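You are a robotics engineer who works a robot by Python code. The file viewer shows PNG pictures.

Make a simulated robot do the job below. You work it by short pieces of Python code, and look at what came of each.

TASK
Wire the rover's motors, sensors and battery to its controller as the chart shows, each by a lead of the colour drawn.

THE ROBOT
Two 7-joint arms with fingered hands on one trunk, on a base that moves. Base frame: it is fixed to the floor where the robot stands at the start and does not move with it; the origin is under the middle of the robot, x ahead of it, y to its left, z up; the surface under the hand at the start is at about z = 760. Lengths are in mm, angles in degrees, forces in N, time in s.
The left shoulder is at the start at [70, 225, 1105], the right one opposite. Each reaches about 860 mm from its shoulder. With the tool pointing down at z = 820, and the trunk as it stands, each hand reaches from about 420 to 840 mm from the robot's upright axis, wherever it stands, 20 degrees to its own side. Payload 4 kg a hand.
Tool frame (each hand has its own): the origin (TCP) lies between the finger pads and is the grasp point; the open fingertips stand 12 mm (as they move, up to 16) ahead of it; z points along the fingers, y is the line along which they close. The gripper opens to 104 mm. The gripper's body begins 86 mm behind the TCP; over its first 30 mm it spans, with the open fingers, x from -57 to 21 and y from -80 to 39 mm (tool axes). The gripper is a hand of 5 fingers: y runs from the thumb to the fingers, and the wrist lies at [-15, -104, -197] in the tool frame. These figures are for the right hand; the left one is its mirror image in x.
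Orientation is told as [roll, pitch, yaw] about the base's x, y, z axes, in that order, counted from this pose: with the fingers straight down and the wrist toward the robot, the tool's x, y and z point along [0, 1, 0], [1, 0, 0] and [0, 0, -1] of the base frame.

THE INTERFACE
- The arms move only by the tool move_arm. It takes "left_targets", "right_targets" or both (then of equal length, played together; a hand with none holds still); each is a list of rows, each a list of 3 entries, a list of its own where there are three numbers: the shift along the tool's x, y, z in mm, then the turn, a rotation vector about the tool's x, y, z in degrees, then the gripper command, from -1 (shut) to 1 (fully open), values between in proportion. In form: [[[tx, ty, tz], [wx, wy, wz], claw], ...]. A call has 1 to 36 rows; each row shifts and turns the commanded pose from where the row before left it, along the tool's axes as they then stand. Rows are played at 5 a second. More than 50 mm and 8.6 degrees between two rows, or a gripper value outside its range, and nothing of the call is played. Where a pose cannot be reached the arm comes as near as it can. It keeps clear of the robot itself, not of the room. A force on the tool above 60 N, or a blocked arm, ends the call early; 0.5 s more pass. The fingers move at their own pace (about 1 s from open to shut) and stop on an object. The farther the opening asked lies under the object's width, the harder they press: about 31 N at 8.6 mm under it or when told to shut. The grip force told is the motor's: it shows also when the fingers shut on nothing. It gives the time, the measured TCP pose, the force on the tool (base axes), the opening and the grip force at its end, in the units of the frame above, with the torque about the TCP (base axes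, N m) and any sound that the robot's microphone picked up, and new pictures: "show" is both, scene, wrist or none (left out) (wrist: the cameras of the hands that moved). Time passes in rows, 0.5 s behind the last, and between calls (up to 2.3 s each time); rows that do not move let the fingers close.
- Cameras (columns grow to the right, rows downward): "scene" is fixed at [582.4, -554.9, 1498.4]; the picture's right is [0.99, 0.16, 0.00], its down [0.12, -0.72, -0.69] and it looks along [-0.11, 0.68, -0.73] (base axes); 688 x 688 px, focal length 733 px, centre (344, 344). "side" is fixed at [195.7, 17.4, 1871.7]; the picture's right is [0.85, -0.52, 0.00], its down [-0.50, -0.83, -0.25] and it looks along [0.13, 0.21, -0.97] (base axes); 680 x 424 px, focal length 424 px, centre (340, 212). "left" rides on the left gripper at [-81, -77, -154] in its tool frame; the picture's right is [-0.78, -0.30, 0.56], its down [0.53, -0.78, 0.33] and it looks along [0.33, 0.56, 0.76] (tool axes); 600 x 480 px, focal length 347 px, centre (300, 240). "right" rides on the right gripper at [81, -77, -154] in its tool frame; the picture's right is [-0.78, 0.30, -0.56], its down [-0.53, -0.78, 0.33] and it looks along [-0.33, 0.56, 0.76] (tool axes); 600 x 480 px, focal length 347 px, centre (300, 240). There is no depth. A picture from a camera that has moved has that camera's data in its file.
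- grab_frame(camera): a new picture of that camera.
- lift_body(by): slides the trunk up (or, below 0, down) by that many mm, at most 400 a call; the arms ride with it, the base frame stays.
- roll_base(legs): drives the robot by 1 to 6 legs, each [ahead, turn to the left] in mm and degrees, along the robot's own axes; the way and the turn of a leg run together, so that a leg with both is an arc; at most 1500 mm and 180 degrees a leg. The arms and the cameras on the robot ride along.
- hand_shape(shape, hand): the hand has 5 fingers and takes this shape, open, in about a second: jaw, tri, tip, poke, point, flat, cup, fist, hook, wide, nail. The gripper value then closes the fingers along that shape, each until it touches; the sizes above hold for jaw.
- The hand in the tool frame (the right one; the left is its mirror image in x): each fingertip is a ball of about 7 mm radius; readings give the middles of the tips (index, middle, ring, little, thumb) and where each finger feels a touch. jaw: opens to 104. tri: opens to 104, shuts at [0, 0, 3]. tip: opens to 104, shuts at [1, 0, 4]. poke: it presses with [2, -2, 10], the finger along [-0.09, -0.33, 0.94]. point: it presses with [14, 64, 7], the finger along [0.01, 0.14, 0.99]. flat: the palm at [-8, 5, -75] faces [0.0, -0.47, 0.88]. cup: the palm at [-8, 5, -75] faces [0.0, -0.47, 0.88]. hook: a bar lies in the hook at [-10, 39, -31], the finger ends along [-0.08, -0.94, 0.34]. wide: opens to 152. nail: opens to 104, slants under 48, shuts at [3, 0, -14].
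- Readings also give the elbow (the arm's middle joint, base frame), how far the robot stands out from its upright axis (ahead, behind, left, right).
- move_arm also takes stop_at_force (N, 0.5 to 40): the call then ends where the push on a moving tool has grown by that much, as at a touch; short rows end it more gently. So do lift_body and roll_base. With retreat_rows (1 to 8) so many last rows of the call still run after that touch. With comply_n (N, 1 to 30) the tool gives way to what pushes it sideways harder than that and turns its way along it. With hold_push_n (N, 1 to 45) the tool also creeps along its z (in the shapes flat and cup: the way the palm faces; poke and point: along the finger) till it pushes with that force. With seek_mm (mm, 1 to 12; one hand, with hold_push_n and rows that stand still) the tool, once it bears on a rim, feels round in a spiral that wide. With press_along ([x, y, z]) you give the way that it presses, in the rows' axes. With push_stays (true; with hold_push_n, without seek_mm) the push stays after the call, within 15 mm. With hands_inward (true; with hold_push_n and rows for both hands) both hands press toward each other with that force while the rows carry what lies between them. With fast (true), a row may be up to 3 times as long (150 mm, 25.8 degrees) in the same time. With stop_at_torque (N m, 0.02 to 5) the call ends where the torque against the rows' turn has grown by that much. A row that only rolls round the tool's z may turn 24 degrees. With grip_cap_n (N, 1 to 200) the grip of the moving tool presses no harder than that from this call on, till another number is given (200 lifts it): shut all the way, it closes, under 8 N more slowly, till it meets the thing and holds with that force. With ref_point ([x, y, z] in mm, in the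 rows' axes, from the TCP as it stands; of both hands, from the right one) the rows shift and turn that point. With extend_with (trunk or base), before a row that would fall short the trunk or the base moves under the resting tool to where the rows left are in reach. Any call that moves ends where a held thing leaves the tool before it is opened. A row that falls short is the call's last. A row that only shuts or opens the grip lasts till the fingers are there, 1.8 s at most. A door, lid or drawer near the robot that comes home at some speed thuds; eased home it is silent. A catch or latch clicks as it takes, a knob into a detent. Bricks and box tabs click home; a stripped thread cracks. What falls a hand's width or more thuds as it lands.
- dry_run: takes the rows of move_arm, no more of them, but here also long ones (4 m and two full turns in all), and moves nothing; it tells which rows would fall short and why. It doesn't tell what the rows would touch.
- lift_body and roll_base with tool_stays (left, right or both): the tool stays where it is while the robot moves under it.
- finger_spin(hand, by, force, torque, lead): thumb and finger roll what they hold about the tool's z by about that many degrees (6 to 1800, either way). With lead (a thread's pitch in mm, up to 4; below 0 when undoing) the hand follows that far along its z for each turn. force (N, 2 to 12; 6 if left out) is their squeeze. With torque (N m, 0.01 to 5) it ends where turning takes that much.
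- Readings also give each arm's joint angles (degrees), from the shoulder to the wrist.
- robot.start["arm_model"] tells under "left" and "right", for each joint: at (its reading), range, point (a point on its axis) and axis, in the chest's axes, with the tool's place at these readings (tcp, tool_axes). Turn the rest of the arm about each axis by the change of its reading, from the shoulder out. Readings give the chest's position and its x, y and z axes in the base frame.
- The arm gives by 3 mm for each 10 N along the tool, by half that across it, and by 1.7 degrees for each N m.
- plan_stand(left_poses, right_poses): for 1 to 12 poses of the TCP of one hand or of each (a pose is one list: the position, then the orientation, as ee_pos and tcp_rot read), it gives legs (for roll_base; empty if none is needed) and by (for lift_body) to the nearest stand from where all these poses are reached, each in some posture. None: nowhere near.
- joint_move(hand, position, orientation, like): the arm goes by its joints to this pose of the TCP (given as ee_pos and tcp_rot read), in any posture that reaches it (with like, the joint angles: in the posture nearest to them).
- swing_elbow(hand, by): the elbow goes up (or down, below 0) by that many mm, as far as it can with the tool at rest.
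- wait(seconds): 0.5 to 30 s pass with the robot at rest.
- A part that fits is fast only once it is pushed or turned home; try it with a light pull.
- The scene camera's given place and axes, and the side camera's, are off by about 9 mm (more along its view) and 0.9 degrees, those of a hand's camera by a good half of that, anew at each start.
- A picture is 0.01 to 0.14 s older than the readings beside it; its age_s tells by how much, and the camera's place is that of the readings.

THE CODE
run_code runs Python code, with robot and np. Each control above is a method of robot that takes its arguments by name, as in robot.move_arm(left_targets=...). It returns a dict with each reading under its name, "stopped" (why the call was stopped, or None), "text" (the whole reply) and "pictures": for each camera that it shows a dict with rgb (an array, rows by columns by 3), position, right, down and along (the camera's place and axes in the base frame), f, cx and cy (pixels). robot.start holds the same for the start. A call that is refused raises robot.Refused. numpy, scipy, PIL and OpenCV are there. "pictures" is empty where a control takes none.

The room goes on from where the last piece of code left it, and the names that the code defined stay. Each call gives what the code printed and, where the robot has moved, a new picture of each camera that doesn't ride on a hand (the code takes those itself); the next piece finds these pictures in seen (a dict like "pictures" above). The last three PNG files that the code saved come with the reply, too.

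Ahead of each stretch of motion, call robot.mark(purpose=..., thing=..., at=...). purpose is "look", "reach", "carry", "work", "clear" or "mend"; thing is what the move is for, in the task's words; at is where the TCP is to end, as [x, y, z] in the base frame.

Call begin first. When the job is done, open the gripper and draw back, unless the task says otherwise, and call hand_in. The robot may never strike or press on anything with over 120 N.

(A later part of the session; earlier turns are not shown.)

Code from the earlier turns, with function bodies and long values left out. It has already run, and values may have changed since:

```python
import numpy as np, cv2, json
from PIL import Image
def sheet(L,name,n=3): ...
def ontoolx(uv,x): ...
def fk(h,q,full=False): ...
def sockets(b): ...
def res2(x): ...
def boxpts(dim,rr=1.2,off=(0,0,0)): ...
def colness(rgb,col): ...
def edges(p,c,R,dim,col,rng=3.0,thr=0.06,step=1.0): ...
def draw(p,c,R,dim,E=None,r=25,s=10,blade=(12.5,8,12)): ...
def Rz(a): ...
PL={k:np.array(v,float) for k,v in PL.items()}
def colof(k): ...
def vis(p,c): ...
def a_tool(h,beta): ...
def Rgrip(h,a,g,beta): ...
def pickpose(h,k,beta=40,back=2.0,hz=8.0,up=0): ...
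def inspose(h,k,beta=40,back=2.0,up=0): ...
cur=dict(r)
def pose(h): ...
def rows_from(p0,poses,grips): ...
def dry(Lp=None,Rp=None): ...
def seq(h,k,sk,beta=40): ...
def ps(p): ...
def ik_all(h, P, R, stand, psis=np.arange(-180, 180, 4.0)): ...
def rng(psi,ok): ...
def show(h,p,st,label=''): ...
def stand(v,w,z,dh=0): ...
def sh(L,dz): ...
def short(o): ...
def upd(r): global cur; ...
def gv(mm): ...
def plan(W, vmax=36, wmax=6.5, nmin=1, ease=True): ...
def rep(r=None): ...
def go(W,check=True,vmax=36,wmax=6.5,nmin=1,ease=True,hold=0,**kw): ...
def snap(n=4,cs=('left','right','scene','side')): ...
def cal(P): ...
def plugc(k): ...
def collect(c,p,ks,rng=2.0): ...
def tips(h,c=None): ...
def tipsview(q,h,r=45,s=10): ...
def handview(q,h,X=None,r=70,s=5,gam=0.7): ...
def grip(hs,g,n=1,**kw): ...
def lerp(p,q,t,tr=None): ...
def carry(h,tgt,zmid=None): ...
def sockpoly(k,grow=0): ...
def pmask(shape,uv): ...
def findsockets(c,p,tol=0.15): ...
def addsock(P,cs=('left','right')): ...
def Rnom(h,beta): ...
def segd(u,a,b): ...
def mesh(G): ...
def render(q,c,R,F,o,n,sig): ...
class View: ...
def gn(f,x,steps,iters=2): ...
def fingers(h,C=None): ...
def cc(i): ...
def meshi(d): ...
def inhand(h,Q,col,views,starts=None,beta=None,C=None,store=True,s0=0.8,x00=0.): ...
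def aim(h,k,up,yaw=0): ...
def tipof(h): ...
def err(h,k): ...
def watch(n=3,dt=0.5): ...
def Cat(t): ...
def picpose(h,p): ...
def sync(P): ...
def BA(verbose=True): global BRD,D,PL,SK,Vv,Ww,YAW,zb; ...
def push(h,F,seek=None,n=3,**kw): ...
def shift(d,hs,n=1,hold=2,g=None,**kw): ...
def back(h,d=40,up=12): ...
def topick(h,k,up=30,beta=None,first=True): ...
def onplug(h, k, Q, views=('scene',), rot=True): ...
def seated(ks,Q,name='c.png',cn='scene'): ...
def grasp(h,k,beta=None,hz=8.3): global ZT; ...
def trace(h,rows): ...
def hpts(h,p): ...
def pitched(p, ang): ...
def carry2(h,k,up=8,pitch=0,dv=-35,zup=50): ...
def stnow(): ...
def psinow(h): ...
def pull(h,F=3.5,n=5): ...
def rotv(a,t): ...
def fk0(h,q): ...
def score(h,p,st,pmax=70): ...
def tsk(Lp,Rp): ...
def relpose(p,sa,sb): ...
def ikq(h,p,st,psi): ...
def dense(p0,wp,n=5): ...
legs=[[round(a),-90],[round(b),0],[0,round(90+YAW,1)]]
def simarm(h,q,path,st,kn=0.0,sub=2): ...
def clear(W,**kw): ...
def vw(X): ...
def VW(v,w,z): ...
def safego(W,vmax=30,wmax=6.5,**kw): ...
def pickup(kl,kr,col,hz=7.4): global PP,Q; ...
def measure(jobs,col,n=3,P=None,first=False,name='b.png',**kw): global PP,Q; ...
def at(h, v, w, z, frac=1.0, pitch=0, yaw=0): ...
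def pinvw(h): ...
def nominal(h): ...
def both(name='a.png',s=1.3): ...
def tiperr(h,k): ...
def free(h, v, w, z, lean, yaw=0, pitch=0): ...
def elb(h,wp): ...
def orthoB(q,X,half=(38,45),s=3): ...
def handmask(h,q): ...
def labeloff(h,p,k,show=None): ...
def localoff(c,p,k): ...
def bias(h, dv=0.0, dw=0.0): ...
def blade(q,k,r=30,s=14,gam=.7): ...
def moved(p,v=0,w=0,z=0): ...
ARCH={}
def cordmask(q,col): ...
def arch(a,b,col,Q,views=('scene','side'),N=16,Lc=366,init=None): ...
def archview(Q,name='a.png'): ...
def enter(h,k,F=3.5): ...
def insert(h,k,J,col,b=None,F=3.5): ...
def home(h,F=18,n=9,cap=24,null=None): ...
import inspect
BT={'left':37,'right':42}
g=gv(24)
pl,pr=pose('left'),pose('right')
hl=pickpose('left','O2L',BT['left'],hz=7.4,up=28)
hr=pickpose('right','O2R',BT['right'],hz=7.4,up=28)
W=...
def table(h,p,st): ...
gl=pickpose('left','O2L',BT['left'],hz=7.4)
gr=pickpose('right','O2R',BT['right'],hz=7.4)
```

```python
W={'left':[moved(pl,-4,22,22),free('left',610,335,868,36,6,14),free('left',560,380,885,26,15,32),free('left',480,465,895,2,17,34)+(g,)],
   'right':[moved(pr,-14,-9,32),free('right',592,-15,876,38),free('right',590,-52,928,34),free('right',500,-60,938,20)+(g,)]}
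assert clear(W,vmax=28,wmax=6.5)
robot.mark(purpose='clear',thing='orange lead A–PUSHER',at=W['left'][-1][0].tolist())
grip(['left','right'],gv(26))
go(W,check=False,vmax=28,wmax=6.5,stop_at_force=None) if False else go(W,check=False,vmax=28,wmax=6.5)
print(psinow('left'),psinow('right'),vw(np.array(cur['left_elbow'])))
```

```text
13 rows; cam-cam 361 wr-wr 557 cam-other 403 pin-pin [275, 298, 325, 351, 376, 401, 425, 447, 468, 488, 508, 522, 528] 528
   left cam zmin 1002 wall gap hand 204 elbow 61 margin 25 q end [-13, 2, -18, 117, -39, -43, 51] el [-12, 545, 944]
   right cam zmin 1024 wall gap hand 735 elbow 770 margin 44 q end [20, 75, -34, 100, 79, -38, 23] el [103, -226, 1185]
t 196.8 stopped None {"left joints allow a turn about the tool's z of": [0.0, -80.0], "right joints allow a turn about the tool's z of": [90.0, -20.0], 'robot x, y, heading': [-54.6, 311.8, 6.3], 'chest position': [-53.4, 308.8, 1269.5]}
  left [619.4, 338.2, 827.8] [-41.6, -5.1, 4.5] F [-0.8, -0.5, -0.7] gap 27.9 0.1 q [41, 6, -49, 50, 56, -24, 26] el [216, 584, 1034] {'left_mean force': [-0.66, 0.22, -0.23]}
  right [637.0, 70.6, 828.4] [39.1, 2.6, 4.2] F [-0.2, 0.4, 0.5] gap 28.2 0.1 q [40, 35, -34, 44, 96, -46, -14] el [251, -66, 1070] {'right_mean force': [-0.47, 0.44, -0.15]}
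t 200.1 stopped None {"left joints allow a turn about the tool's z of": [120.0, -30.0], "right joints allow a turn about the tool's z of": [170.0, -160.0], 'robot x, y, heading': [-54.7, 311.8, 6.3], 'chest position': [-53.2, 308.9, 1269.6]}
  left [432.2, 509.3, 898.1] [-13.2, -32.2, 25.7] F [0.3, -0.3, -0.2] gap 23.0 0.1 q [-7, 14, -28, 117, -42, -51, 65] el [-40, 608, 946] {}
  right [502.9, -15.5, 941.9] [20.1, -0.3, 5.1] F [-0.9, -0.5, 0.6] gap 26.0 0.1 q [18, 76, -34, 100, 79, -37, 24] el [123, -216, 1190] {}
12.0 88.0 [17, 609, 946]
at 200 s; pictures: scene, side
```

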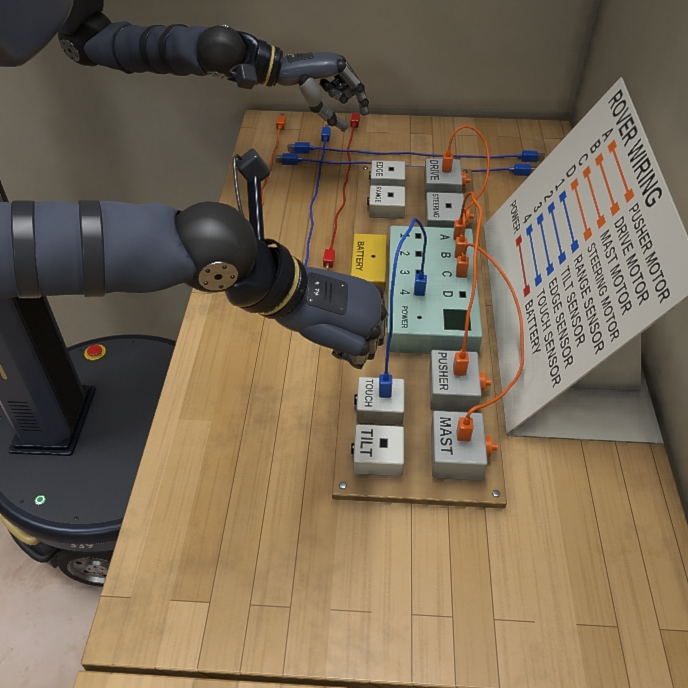

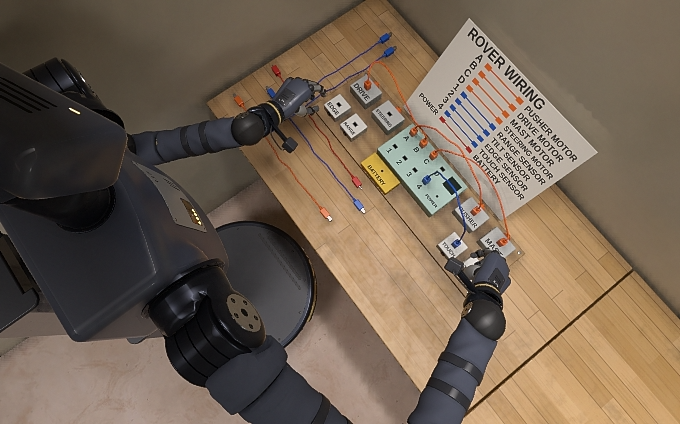

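```python
PP=snap(3);sync(PP);Q=cal(PP)
seated(['A','PUSHER','MAST','C','TOUCH','s4','DRIVE'],Q)
for a,b,c in(('A','PUSHER','o'),('C','MAST','o'),('B','DRIVE','o'),('s4','TOUCH','b')): arch(a,b,c,Q,init=ARCH.get((a,b)))
for mid in [free('left',385,585,875,-32,8,16),free('left',410,600,870,-30,12,28),free('left',400,560,870,-40,10,20)]:
    W={'left':[mid,hl+(g,)],'right':[free('right',390,90,900,-15),hr+(g,)]}
    print(clear(W,vmax=30,wmax=6.5))
```

```text
A gap under body -0.3, v -0.1
PUSHER gap under body 0.0, v 0.3
MAST gap under body -1.3, v 0.2
C gap under body -0.5, v 0.0
TOUCH gap under body 0.1, v -0.1
s4 gap under body 0.1, v 0.2
DRIVE gap under body -0.0, v 0.1
A PUSHER cost 19 [[648, 278, 850], [647, 262, 892], [648, 231, 925], [648, 191, 945], [651, 146, 951], [647, 100, 943], [644, 58, 922], [639, 28, 889], [637, 13, 846]]
C MAST cost 111 [[648, 194, 850], [654, 170, 889], [654, 137, 922], [648, 93, 936], [639, 46, 939], [635, -2, 943], [628, -46, 927], [632, -74, 890], [637, -87, 846]]
B DRIVE cost 79 [[648, 236, 850], [646, 246, 895], [627, 267, 931], [621, 306, 951], [635, 349, 950], [655, 387, 933], [666, 426, 911], [651, 461, 888], [637, 463, 846]]
s4 TOUCH cost 37 [[588, 152, 850], [588, 146, 895], [582, 131, 938], [570, 103, 971], [558, 62, 982], [548, 22, 965], [547, -2, 927], [545, -15, 883], [545, -22, 838]]
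15 rows; cam-cam 55 wr-wr 125 cam-other 121 pin-pin [531, 528, 524, 519, 513, 506, 497, 488, 477, 466, 454, 441, 428, 417, 412] 412
   left cam zmin 829 wall gap hand 65 elbow -25 margin 18 q end [-15, 31, -32, 113, -45, -82, 28] el [-18, 698, 986]
   right cam zmin 845 wall gap hand 278 elbow 562 margin 0 q end [5, -1, -63, 91, -53, -107, 35] el [87, 111, 942]
False
15 rows; cam-cam 55 wr-wr 125 cam-other 121 pin-pin [533, 534, 534, 532, 528, 521, 512, 502, 490, 477, 464, 448, 432, 419, 412] 412
   left cam zmin 829 wall gap hand 65 elbow -14 margin 22 q end [-16, 29, -30, 113, -47, -80, 26] el [-27, 687, 982]
   right cam zmin 845 wall gap hand 278 elbow 562 margin 0 q end [5, -1, -63, 91, -53, -107, 35] el [86, 111, 942]
False
16 rows; cam-cam 55 wr-wr 125 cam-other 120 pin-pin [529, 512, 496, 480, 463, 446, 429, 415] 412
   left cam zmin 829 wall gap hand 65 elbow -13 margin 23 q end [-16, 29, -30, 113, -47, -80, 26] el [-27, 686, 982]
   right cam zmin 845 wall gap hand 278 elbow 562 margin 0 q end [5, -1, -63, 91, -53, -107, 35] el [87, 111, 942]
False
at 200 s; pictures: scene, side, c.png
```

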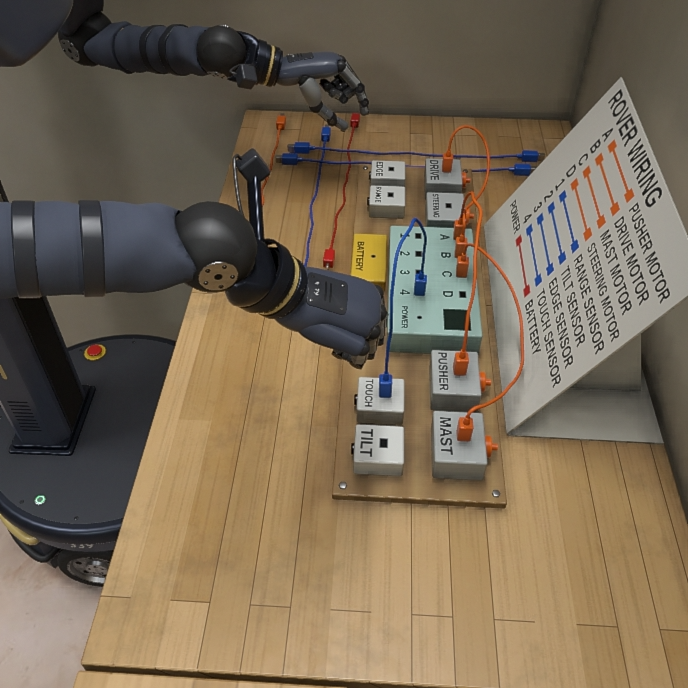

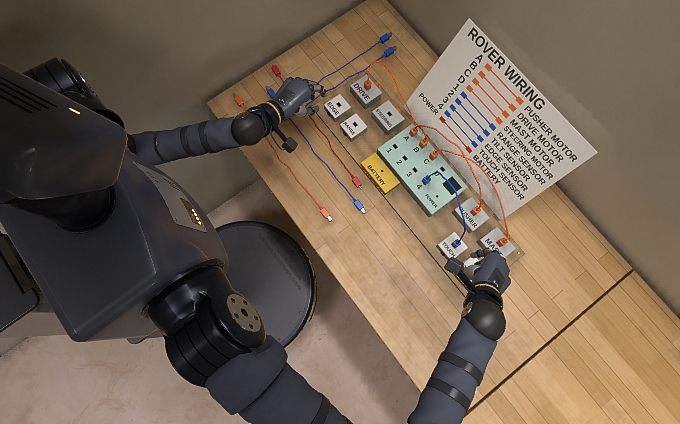

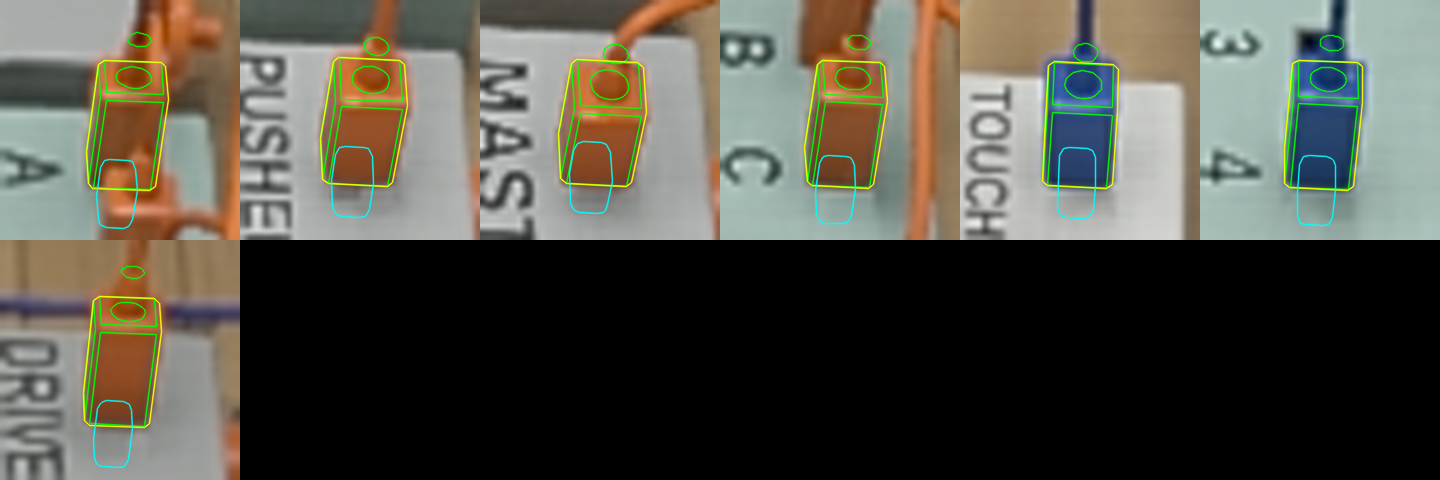

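```python
res_=[]
for lean in(-15,-30,-45,-54):
  for yaw in(-15,0,15,30):
    for pit in(0,15,30,45):
      for (v,w,z) in((420,560,870),(450,600,860)):
        m=free('left',v,w,z,lean,yaw,pit);e=elb('left',[m,hl]);res_.append((e[0],e[1],lean,yaw,pit,v,w,e[2]))
res_.sort(key=lambda r:-r[0])
for r_ in res_[:14]:print(r_)
```

```text
(62, 29, -54, -15, 45, 420, 560, [-23, 13, -15, 113, -54, -66, 14])
(52, 28, -54, 0, 45, 420, 560, [-22, 16, -17, 113, -53, -68, 16])
(49, 29, -54, 0, 45, 450, 600, [-22, 16, -18, 113, -53, -69, 16])
(45, 28, -45, 0, 45, 420, 560, [-22, 17, -18, 113, -52, -69, 17])
(45, 29, -54, -15, 45, 450, 600, [-23, 13, -15, 113, -54, -66, 14])
(42, 28, -45, 0, 45, 450, 600, [-22, 18, -19, 113, -52, -70, 17])
(42, 25, -54, 15, 45, 420, 560, [-22, 18, -19, 113, -52, -70, 17])
(39, 28, -45, -15, 45, 420, 560, [-23, 15, -16, 113, -53, -68, 15])
(37, 27, -45, 15, 45, 420, 560, [-21, 19, -20, 113, -52, -71, 18])
(37, 28, -54, 15, 45, 450, 600, [-21, 19, -20, 113, -52, -71, 18])
(33, 26, -30, 0, 45, 420, 560, [-21, 19, -20, 113, -51, -72, 19])
(33, 19, -54, 30, 45, 420, 560, [-21, 19, -20, 113, -51, -72, 19])
(32, 28, -45, 15, 45, 450, 600, [-21, 20, -21, 113, -51, -72, 19])
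(30, 22, -45, 30, 45, 420, 560, [-21, 20, -21, 113, -51, -72, 19])
at 200 s; pictures: none, as the robot has not moved
```

```python
res_=[]
for lean in(-15,-30,-45):
  for yaw in(-15,0,15):
    for pit in(0,15,30,45):
        m=free('right',410,130,890,lean,yaw,pit);e=elb('right',[free('right',450,10,925,lean/3+5,yaw/2,pit/2),m,hr]);res_.append((e[1],lean,yaw,pit,e[2]))
res_.sort(key=lambda r:-r[0])
for r_ in res_[:8]:print(r_)
m=free('left',420,570,868,-52,0,40);print({k:vw(v) for k,v in hpts('left',m).items()})
```

```text
(14, -15, 0, 45, [-4, -6, -53, 91, -64, -98, 29])
(14, -15, 15, 45, [-8, -9, -48, 91, -70, -93, 27])
(14, -30, 15, 45, [-6, -8, -51, 91, -67, -96, 28])
(14, -45, 15, 45, [-3, -6, -53, 91, -64, -98, 29])
(13, -30, 0, 45, [0, -4, -57, 91, -60, -102, 31])
(12, -15, -15, 45, [1, -3, -58, 91, -59, -103, 32])
(10, -15, 15, 30, [3, -2, -61, 91, -56, -105, 33])
(10, -45, 0, 45, [2, -2, -60, 91, -56, -105, 33])
{'cam': [334, 388, 843], 'wr': [253, 422, 905], 'pin': [420, 570, 869], 'lit': [392, 564, 923], 'heel': [344, 509, 943], 'kn': [415, 508, 928]}
at 200 s; pictures: none, as the robot has not moved
```

```python
WL=[free('left',455,520,885,-24,8,40),free('left',420,580,865,-52,0,40),hl+(g,)]
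WR=[free('right',450,10,925,0,5,20),free('right',405,130,885,-22,8,38),hr+(g,)]
print(clear({'left':WL,'right':WR},vmax=30,wmax=6.5))
robot.mark(purpose='reach',thing='last orange lead (both plugs)',at=hl[0].tolist())
safego({'left':WL[:2],'right':WR[:2]})
print(psinow('left'),psinow('right'),vw(np.array(cur['left_elbow'])))
print(clear({'left':WL[2:],'right':WR[2:]},vmax=30,wmax=6.5))
```

```text
18 rows; cam-cam 55 wr-wr 125 cam-other 117 pin-pin [532, 526, 513, 491, 461, 442, 427, 417, 412] 412
   left cam zmin 829 wall gap hand 65 elbow 27 margin 26 q end [-21, 21, -21, 113, -51, -73, 19] el [-52, 646, 972]
   right cam zmin 845 wall gap hand 278 elbow 538 margin 13 q end [-3, -5, -54, 91, -63, -99, 30] el [45, 135, 942]
True
11 rows; cam-cam 182 wr-wr 270 cam-other 176 pin-pin [532, 530, 526, 520, 514, 506, 495, 483, 468, 457, 451] 451
   left cam zmin 840 wall gap hand 149 elbow 62 margin 26 q end [-11, 13, -33, 101, -88, -72, 58] el [-5, 599, 948]
   right cam zmin 919 wall gap hand 451 elbow 751 margin 13 q end [-9, 33, -48, 122, -64, -69, 63] el [20, -78, 985]
t 202.6 stopped None {"left joints allow a turn about the tool's z of": [250.0, -70.0], "right joints allow a turn about the tool's z of": [90.0, -280.0], 'robot x, y, heading': [-54.7, 311.8, 6.3], 'chest position': [-53.4, 309.0, 1269.8]}
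  left [366.0, 613.2, 865.7] [52.2, -40.4, 5.3] F [-0.3, -0.2, 0.4] gap 23.0 0.1 q [-11, 12, -33, 100, -89, -72, 59] el [-58, 592, 950] {}
  right [390.0, 169.8, 885.1] [-28.0, -37.5, 15.3] F [0.8, -0.2, 0.0] gap 25.4 0.0 q [-10, 32, -47, 121, -65, -67, 63] el [20, -68, 986] {}
8.0 28.0 [-3, 595, 950]
9 rows; cam-cam 55 wr-wr 125 cam-other 119 pin-pin [445, 441, 436, 431, 426, 422, 417, 413, 412] 412
   left cam zmin 829 wall gap hand 65 elbow 29 margin 31 q end [-21, 20, -21, 113, -51, -72, 19] el [-53, 644, 971]
   right cam zmin 845 wall gap hand 278 elbow 534 margin 17 q end [-4, -6, -53, 91, -64, -98, 29] el [40, 139, 943]
True
at 203 s; pictures: scene, side
```

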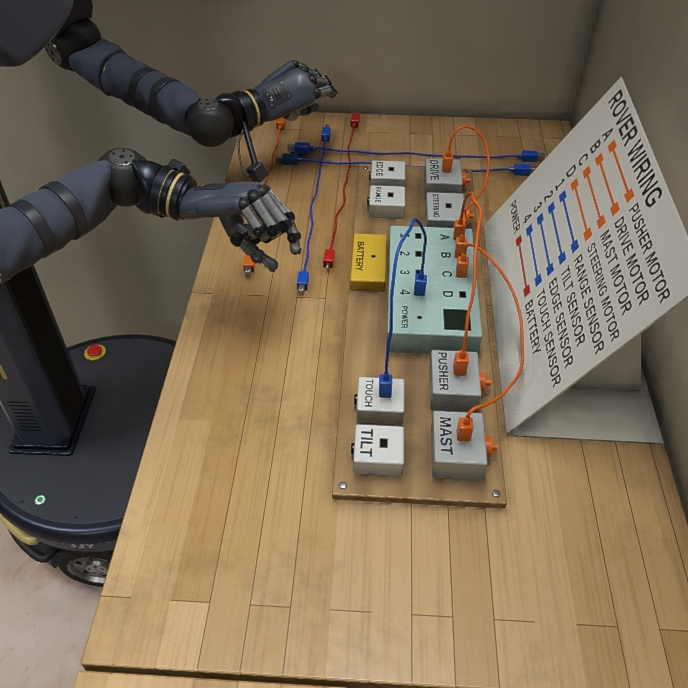

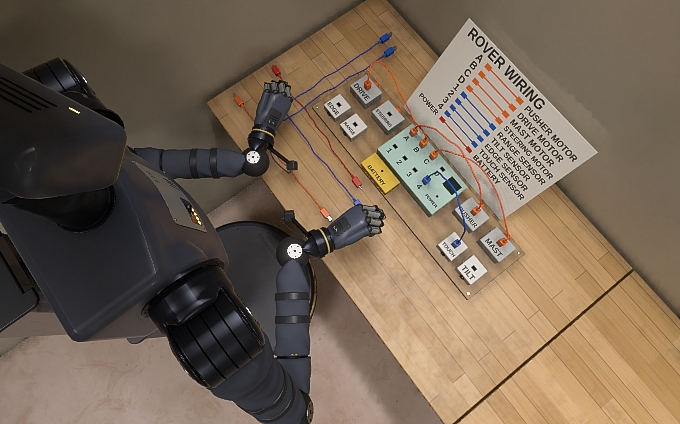

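```python
safego({'left':WL[2:],'right':WR[2:]},hold=1)
print(psinow('left'),vw(np.array(cur['left_elbow'])))
PP=snap(3);sync(PP);Q=cal(PP)
sheet(onplug('left','O2L',Q,())+onplug('right','O2R',Q,()),'b.png',2)
Image.fromarray(np.hstack([Q['left']['rgb'],Q['right']['rgb']]).astype(np.uint8)).save('a.png')
```

```text
9 rows; cam-cam 55 wr-wr 125 cam-other 119 pin-pin [445, 441, 436, 431, 426, 422, 417, 413, 412] 412
   left cam zmin 829 wall gap hand 65 elbow 29 margin 31 q end [-21, 20, -21, 113, -51, -72, 19] el [-53, 644, 971]
   right cam zmin 845 wall gap hand 278 elbow 534 margin 17 q end [-4, -6, -53, 91, -64, -98, 29] el [40, 139, 943]
t 205.0 stopped None {"left joints allow a turn about the tool's z of": [240.0, -120.0], "right joints allow a turn about the tool's z of": [20.0, -100.0], 'robot x, y, heading': [-54.7, 311.8, 6.3], 'chest position': [-53.4, 308.9, 1270.0]}
  left [267.8, 690.6, 799.7] [53.0, 0.4, 4.6] F [-0.1, 0.9, 0.1] gap 23.0 0.2 q [-21, 21, -22, 113, -51, -72, 19] el [-116, 639, 974] {}
  right [304.3, 283.7, 799.3] [-48.3, -0.2, 6.7] F [0.2, 0.5, 0.1] gap 25.4 0.1 q [0, -3, -58, 91, -59, -102, 32] el [50, 130, 944] {}
20.0 [-56, 647, 974]
O2L was [267.8 694.9  95.1] now [268.  694.8  95.8] hand offset [ 0.1 -0.1 -0.2]
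O2R was [304.9 280.6 -83.7] now [306.1 280.5 -83.4] hand offset [ 0.8 -0.   1.6]
at 205 s; pictures: scene, side, b.png, a.png
```

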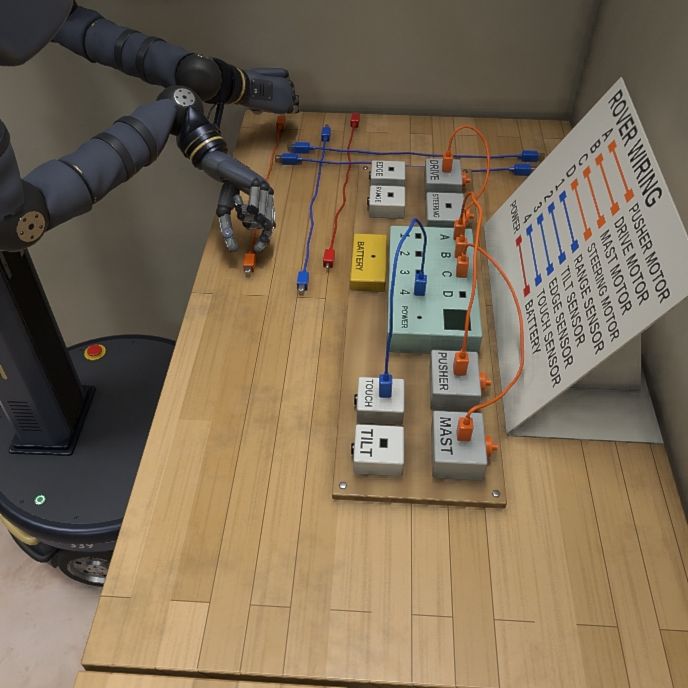

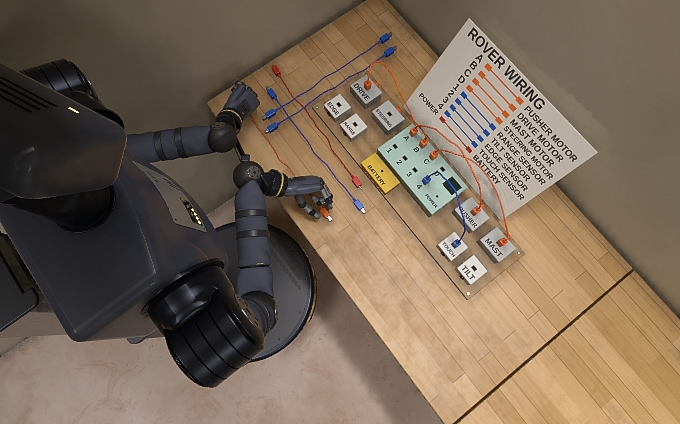

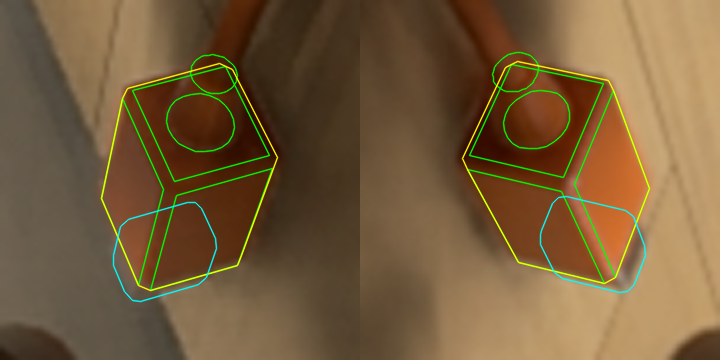

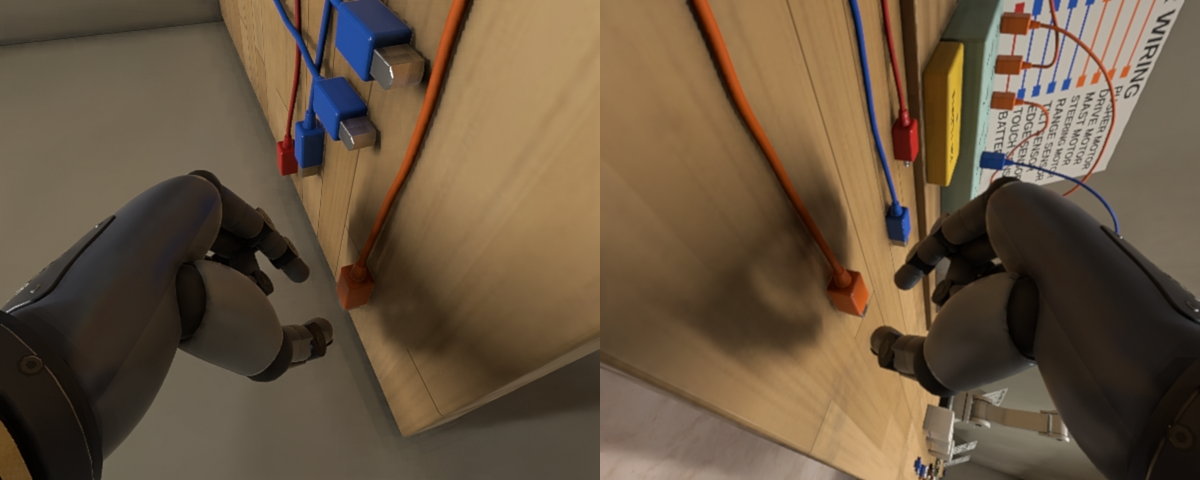

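```python
print(clear({'left':[grasp('left','O2L',BT['left'],7.2)],'right':[grasp('right','O2R',BT['right'],7.2)]},vmax=9))
pickup('O2L','O2R','o',7.2)
print(vw(np.array(cur['left_elbow'])))
```

```text
5 rows; cam-cam 55 wr-wr 125 cam-other 119 pin-pin [413, 413, 412, 412, 412] 412
   left cam zmin 802 wall gap hand 65 elbow 27 margin 32 q end [-20, 19, -22, 107, -53, -70, 24] el [-48, 639, 968]
   right cam zmin 819 wall gap hand 278 elbow 548 margin 13 q end [0, -3, -57, 86, -58, -99, 36] el [62, 125, 942]
True
t 206.8 stopped None {"left joints allow a turn about the tool's z of": [250.0, -110.0], "right joints allow a turn about the tool's z of": [20.0, -170.0], 'robot x, y, heading': [-54.7, 311.8, 6.3], 'chest position': [-53.3, 309.4, 1271.3]}
  left [267.2, 690.2, 771.7] [52.9, 0.0, 6.0] F [-0.8, -0.3, 0.3] gap 23.0 0.0 q [-20, 19, -22, 107, -53, -70, 24] el [-107, 634, 969] {}
  right [306.7, 284.5, 769.9] [-48.0, -0.1, 6.5] F [0.9, -0.6, 2.1] gap 25.4 0.2 q [2, -2, -59, 85, -56, -101, 38] el [58, 128, 944] {'right_touch': [[3.1, 21.0, 12.3], None, None, None, [2.5, -22.7, 11.6]]}
t 208.2 stopped None {"left joints allow a turn about the tool's z of": [250.0, -110.0], "right joints allow a turn about the tool's z of": [20.0, -170.0], 'robot x, y, heading': [-54.7, 311.8, 6.3], 'chest position': [-53.3, 309.5, 1271.3]}
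  left [267.0, 690.4, 771.7] [52.9, 0.0, 6.0] F [0.4, -0.3, 0.2] gap 10.9 13.3 q [-20, 19, -22, 107, -53, -70, 24] el [-110, 629, 971] {'left_mean force': [0.09, 0.06, -0.06], 'left_touch': [[-1.0, 7.7, 4.9], None, None, None, [-0.8, -9.2, 3.0]]}
  right [306.6, 284.4, 770.1] [-48.0, -0.3, 6.6] F [0.3, -0.6, 4.4] gap 13.0 13.1 q [2, -2, -59, 86, -56, -101, 38] el [58, 126, 943] {'right_mean force': [0.77, -0.2, 2.71], 'right_touch': [[0.0, 12.4, 6.3], None, None, None, [0.2, -6.0, 3.5]]}
left ['left'] cost 0.168 [-0.1, 0.5, 0.3, 0.3, 0.2, -2.4, 0.2] sd [0.7, 0.4, 0.2, 1.8, 1.2, 2.4, 0.4] tip [260.9, 721.4, 768.4]
right ['right'] cost 0.227 [-0.3, 0.7, -0.6, -1.9, 0.4, -2.8, 0.6] sd [0.6, 0.4, 0.2, 1.5, 0.9, 1.7, 0.3] tip [309.4, 254.3, 769.4]
[-51, 637, 971]
at 208 s; pictures: scene, side, b.png
```

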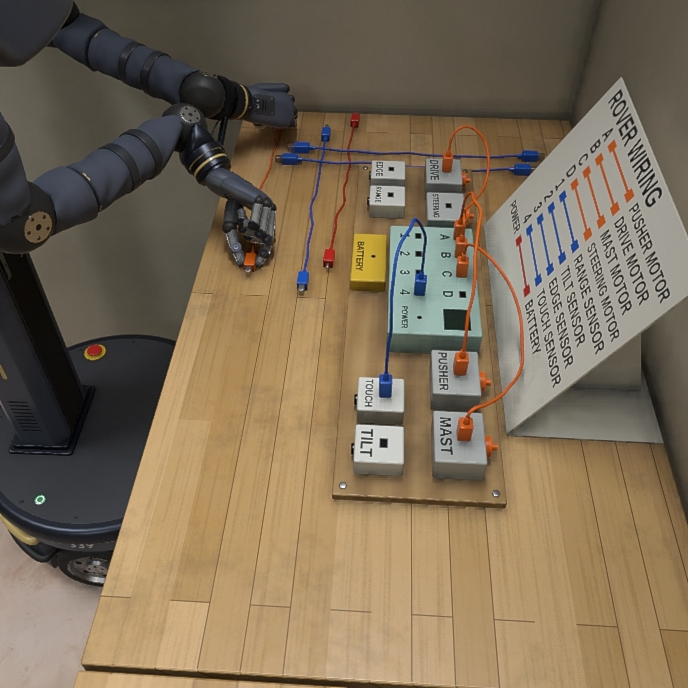

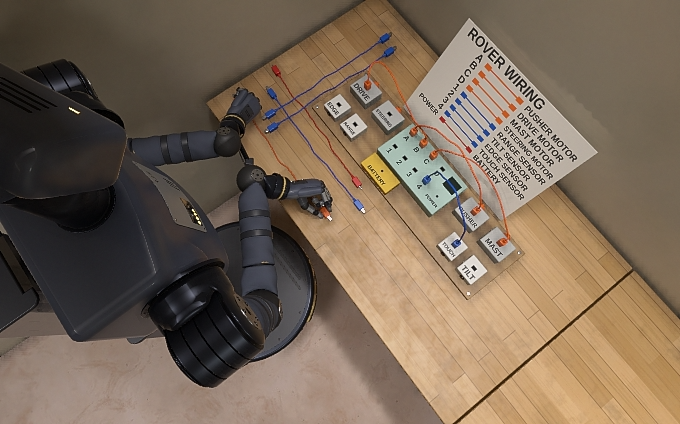

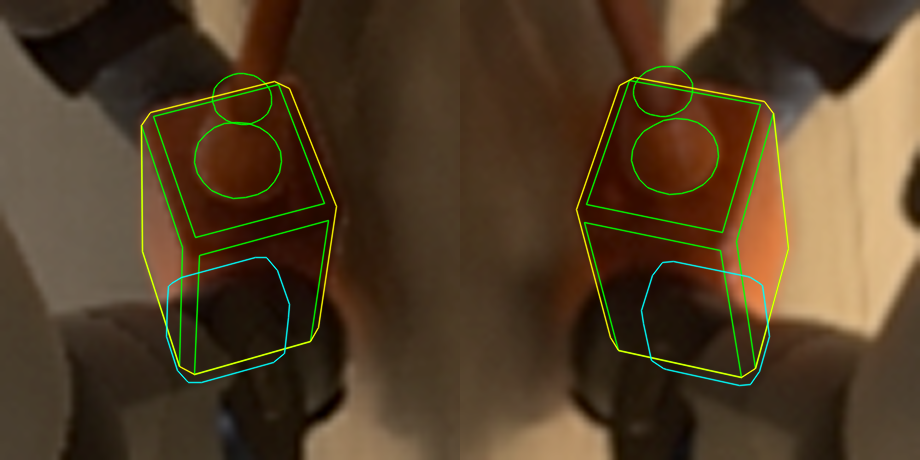

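```python
nominal('left');nominal('right');OFF={'left':np.zeros(3),'right':np.zeros(3)}
for pit in(0,15,30):
  for yw in(0,15):
    WL=[at('left',345,648,815,.08,4),at('left',440,545,885,.45,pit,yw),at('left',530,430,925,.9,pit*.6,yw*.5),at('left',590,378,925,1.,0)]
    print(pit,yw,elb('left',WL+[aim('left','STEERING',8)]))
WR=[at('right',338,262,820,.08),at('right',415,235,915,.5,10),at('right',520,185,978,.95,4),at('right',606,166,975,1.)]
print(elb('right',WR+[aim('right','D',8)]))
print({k:vw(v) for k,v in hpts('left',aim('left','STEERING',-12)).items()})
print({k:vw(v) for k,v in hpts('right',aim('right','D',-12)).items()})
```

```text
0 0 (31, 15, [30, -8, 3, 63, 28, -56, 2])
0 15 (31, 16, [30, -7, 2, 63, 28, -55, 3])
15 0 (31, 19, [30, 0, -10, 63, 35, -51, 11])
15 15 (31, 20, [30, 0, -11, 63, 36, -51, 11])
30 0 (2, 20, [34, 10, -28, 63, 45, -44, 22])
30 15 (22, 21, [34, 10, -29, 63, 45, -44, 23])
(556, 12, [31, 11, -2, 60, 54, -56, -2])
{'cam': [556, 397, 1006], 'wr': [534, 497, 974], 'pin': [638, 365, 824], 'lit': [652, 424, 831], 'heel': [628, 469, 887], 'kn': [673, 412, 886]}
{'cam': [564, 104, 1006], 'wr': [542, 7, 966], 'pin': [646, 152, 827], 'lit': [660, 93, 829], 'heel': [636, 43, 881], 'kn': [681, 100, 885]}
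at 208 s; pictures: none, as the robot has not moved
```

```python
WL=[at('left',345,648,815,.08,4),at('left',440,535,895,.48,15,0),at('left',530,425,940,.93,8,0),at('left',596,378,935,1.,0)]
WR=[at('right',338,262,820,.08),at('right',420,235,915,.5,10),at('right',520,185,978,.95,4),at('right',606,166,972,1.)]
robot.mark(purpose='carry',thing='orange lead to sockets D and STEERING',at=aim('right','D',8)[0].tolist())
safego({'left':WL,'right':WR},vmax=30,wmax=6.5)
PP=snap(2);sync(PP);Q=cal(PP)
Image.fromarray(np.hstack([Q['left']['rgb'],Q['right']['rgb']]).astype(np.uint8)).save('a.png')
```

```text
19 rows; cam-cam 47 wr-wr 129 cam-other 110 pin-pin [406, 377, 350, 321, 296, 278, 262, 245, 226, 217] 217
   left cam zmin 821 wall gap hand 66 elbow 30 margin 17 q end [25, 2, -8, 88, 30, -69, 21] el [201, 548, 982]
   right cam zmin 839 wall gap hand 275 elbow 555 margin 12 q end [27, 13, 0, 89, 46, -73, 19] el [214, 19, 993]
t 212.6 stopped None {"left joints allow a turn about the tool's z of": [100.0, -130.0], "right joints allow a turn about the tool's z of": [140.0, -90.0], 'robot x, y, heading': [-54.7, 311.8, 6.3], 'chest position': [-52.8, 308.9, 1271.4]}
  left [559.5, 432.1, 936.5] [-37.1, 0.0, 5.3] F [0.7, 1.1, 0.4] gap 10.4 12.6 q [28, 12, -20, 88, 37, -63, 31] el [155, 621, 995] {'left_touch': [[-1.9, 9.0, 4.4], None, None, None, [-1.0, -6.5, 2.8]]}
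  right [590.0, 217.4, 970.9] [42.4, 0.6, 5.4] F [-0.1, 0.4, 0.1] gap 14.0 5.9 q [27, 19, -7, 88, 52, -68, 23] el [214, 6, 1001] {'right_touch': [[0.1, 9.7, 4.3], None, None, None, [0.0, -6.7, 3.8]]}
at 213 s; pictures: scene, side, a.png
```

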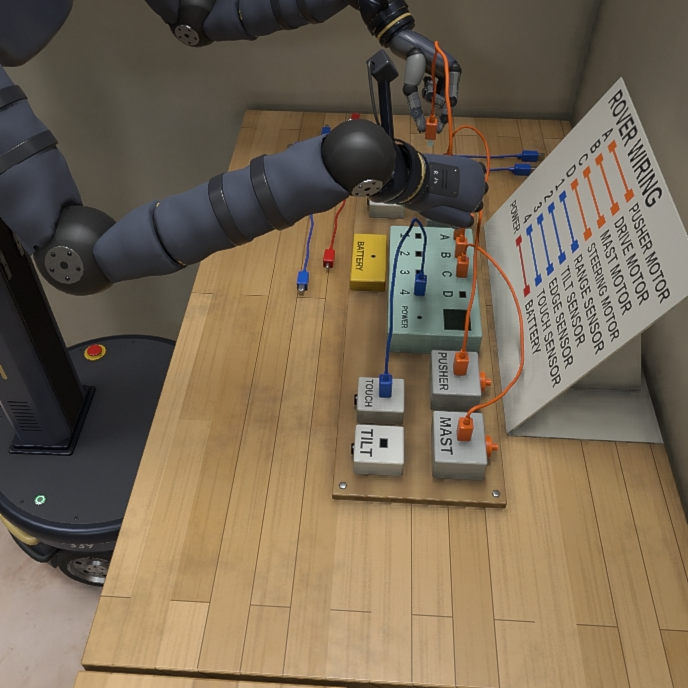

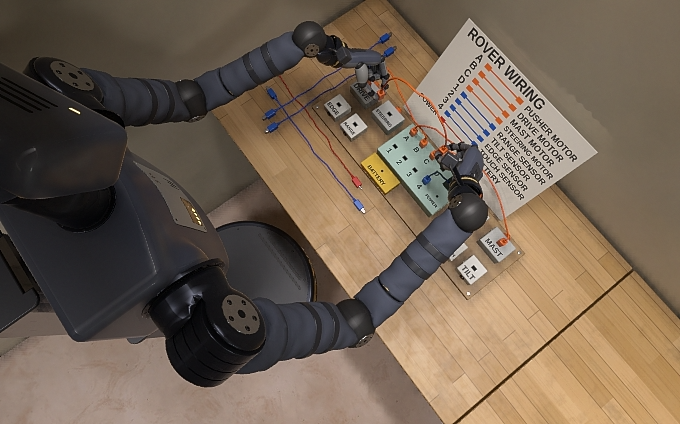

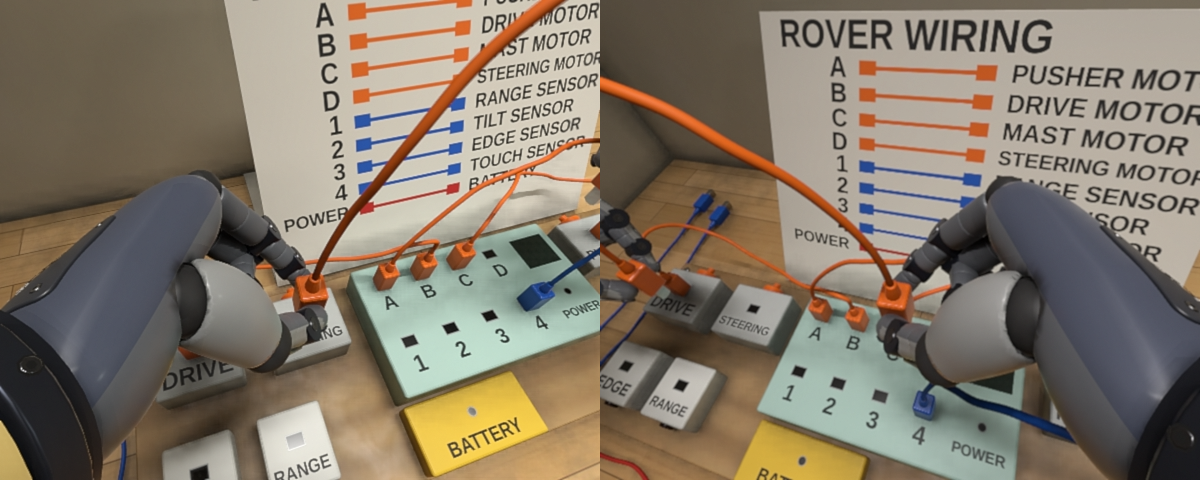

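```python
J={'left':('STEERING',['left','scene']),'right':('D',['right','left'])}
sheet(inhand('left',Q,'o',['left','scene'],beta=BT['left'])+inhand('right',Q,'o',['right'],beta=BT['right']),'c.png',3)
WL=[at('left',604,372,900),at('left',618,366,868),aim('left','STEERING',8)]
WR=[at('right',608,163,915),at('right',620,156,866),aim('right','D',8)]
safego({'left':WL,'right':WR},vmax=14,wmax=4,stop_at_force=5)
PP=snap(3);sync(PP)
Image.fromarray(np.hstack([PP['left']['rgb'],PP['right']['rgb']]).astype(np.uint8)).save('a.png')
```

```text
left ['left', 'scene'] cost 0.610 [-0.2, 0.5, 1.6, 5.9, 2.9, 0.7, 1.2, 0.2, 0.6] sd [0.4, 0.2, 0.1, 0.9, 0.4, 0.8, 0.2] tip [560.5, 431.2, 908.5]
right ['right'] cost 0.438 [-0.8, 0.2, -0.4, -3.4, 0.5, 0.7, 1.0] sd [0.6, 0.3, 0.2, 1.1, 0.6, 1.1, 0.2] tip [590.6, 221.2, 941.8]
12 rows; cam-cam 285 wr-wr 476 cam-other 337 pin-pin [216, 214, 213, 212, 211, 210, 210, 211, 212, 213, 213, 214] 214
   left cam zmin 1025 wall gap hand 174 elbow 72 margin 29 q end [29, 6, -20, 66, 37, -45, 26] el [219, 569, 994]
   right cam zmin 1028 wall gap hand 588 elbow 662 margin 38 q end [29, 15, -8, 63, 54, -51, 6] el [225, 11, 1002]
t 221.5 stopped None {"left joints allow a turn about the tool's z of": [20.0, -90.0], "right joints allow a turn about the tool's z of": [100.0, -40.0], 'robot x, y, heading': [-54.7, 311.8, 6.3], 'chest position': [-53.0, 308.5, 1269.0]}
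  left [598.5, 423.9, 844.8] [-39.8, 0.9, 11.1] F [-1.1, 1.3, 0.7] gap 8.9 13.0 q [32, 11, -31, 66, 41, -41, 34] el [170, 617, 1003] {'left_touch': [[-3.8, 9.2, 4.3], None, None, None, [-3.2, -7.0, 2.9]]}
  right [630.9, 210.5, 847.9] [41.5, 0.8, 2.0] F [-0.6, -0.7, 0.8] gap 13.2 6.2 q [29, 15, -8, 63, 55, -51, 6] el [226, 29, 1000] {'right_touch': [[0.1, 8.3, 4.1], None, None, None, [0.5, -7.7, 2.9]]}
at 222 s; pictures: scene, side, c.png, a.png
```

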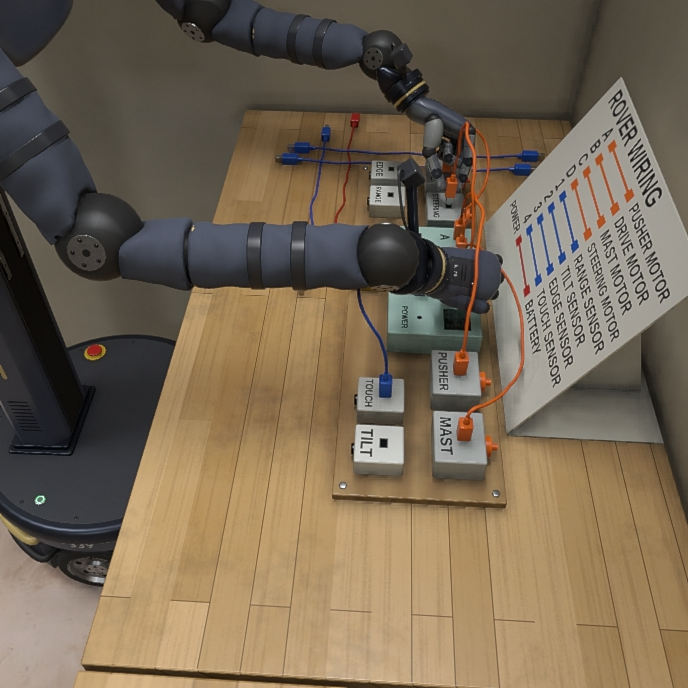

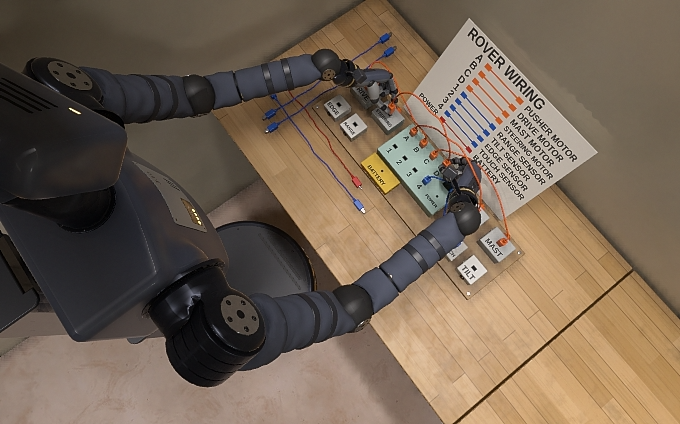

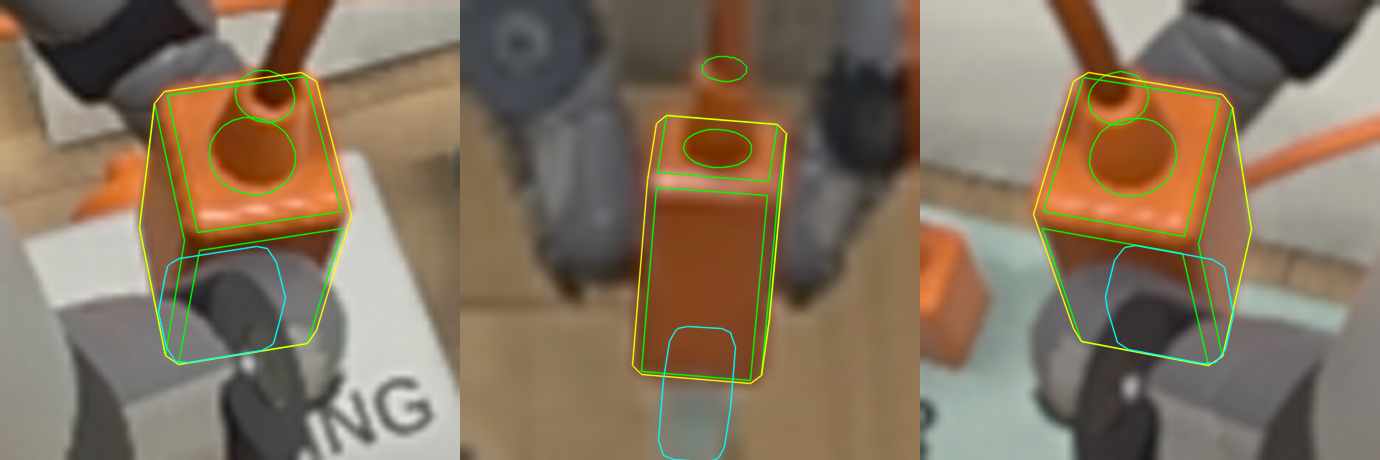

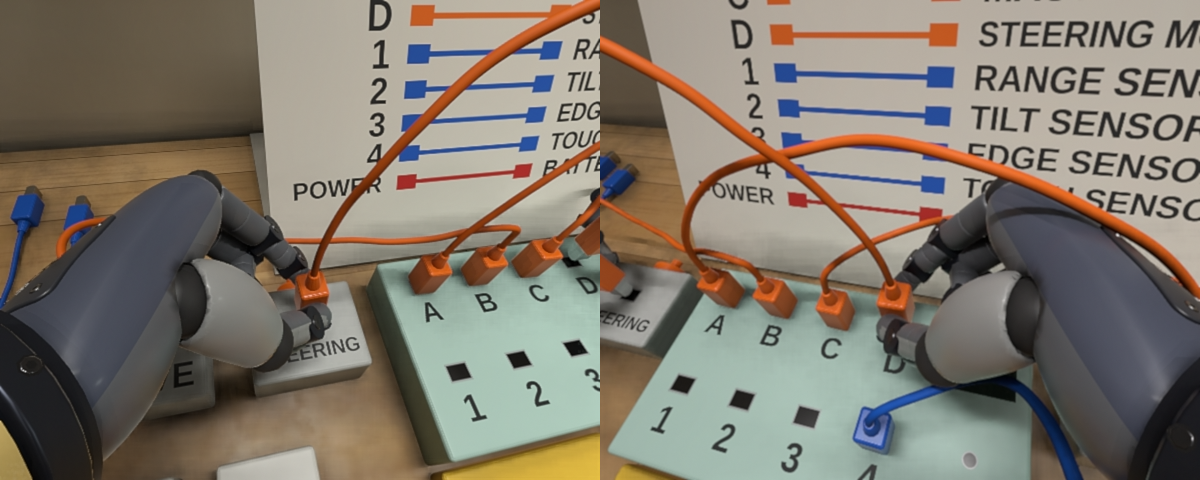

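```python
J={'left':('STEERING',['left','scene']),'right':('D',['right'])}
measure(J,'o',P=PP)
```

```text
left sees ['s1', 's2', 's3'] offset [-0.38 -0.21 -0.02] res 0.18
right sees ['s1', 's2', 's3'] offset [ 0.35 -0.01 -0.08] res 0.19
left ['left', 'scene'] cost 0.556 [-0.3, 1.3, -0.3, 5.3, 2.1, -2.6, 1.2, 1.1, 0.3] sd [0.4, 0.2, 0.1, 1.0, 0.8, 0.9, 0.2] tip [597.5, 419.9, 816.1]
left STEERING tip v,w,z [-2.87 -1.01  8.44] tilt v,w [-3.2 -0.9] yaw 0.5
right ['right'] cost 0.396 [-0.5, 0.5, -0.4, -3.4, -0.3, -1.2, 0.8] sd [0.6, 0.3, 0.2, 1.3, 0.8, 1.3, 0.2] tip [630.3, 212.3, 819.2]
right D tip v,w,z [-0.49  0.22  7.45] tilt v,w [-1.9 -0.7] yaw 0.1
at 222 s; pictures: b.png
```

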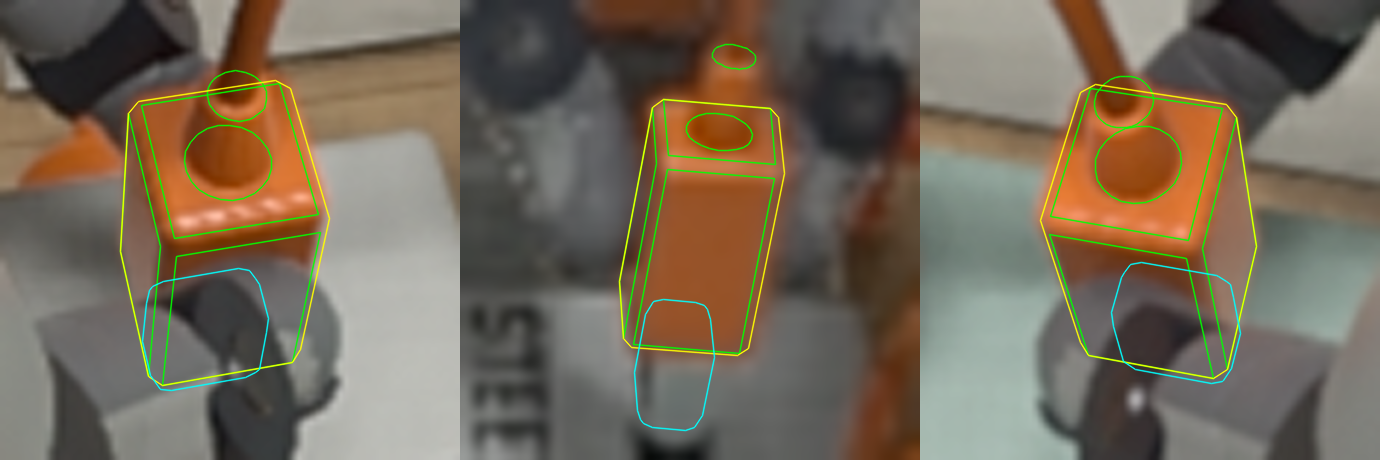

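```python
bias('right',-0.7)
go({'left':[aim('left','STEERING',2.4)],'right':[aim('right','D',2.4)]},vmax=4,wmax=2,hold=1,check=False)
measure(J,'o')
```

```text
t 225.9 stopped None {"left joints allow a turn about the tool's z of": [10.0, -100.0], "right joints allow a turn about the tool's z of": [100.0, -40.0], 'robot x, y, heading': [-54.7, 311.8, 6.3], 'chest position': [-53.2, 308.4, 1269.0]}
  left [600.2, 425.6, 838.8] [-39.2, -2.5, 10.7] F [-0.8, 0.9, 0.0] gap 8.9 12.9 q [31, 11, -31, 66, 41, -37, 31] el [167, 618, 1001] {'left_touch': [[-4.1, 8.9, 3.8], None, None, None, [-2.7, -7.2, 3.1]]}
  right [630.6, 209.7, 842.7] [42.3, -1.7, 1.9] F [-0.5, 0.7, -0.7] gap 13.2 5.8 q [28, 14, -7, 62, 57, -49, 2] el [216, 34, 992] {'right_touch': [[-0.5, 9.5, 3.7], None, None, None, [0.0, -7.3, 3.7]]}
left sees ['s1', 's2'] offset [-0.76  0.3  -0.13] res 0.14
right sees ['s1', 's2', 's3', 'POWER'] offset [0.31 0.51 0.03] res 0.16
left ['left', 'scene'] cost 0.738 [-0.4, 1.5, -0.8, 4.9, 0.9, -4.7, 1.0, 0.7, 0.0] sd [0.4, 0.2, 0.1, 0.9, 0.7, 0.7, 0.2] tip [599.5, 421.1, 809.6]
left STEERING tip v,w,z [-0.76 -0.08  1.93] tilt v,w [-2.1 -1.2] yaw 0.2
right ['right'] cost 0.422 [-0.6, 0.6, -0.4, -3.8, -0.9, -1.9, 0.7] sd [0.6, 0.3, 0.2, 1.2, 0.8, 1.3, 0.2] tip [630.7, 211.5, 813.7]
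right D tip v,w,z [-0.17 -0.63  2.01] tilt v,w [-0.3 -0.6] yaw 0.3
at 227 s; pictures: scene, side, b.png
```

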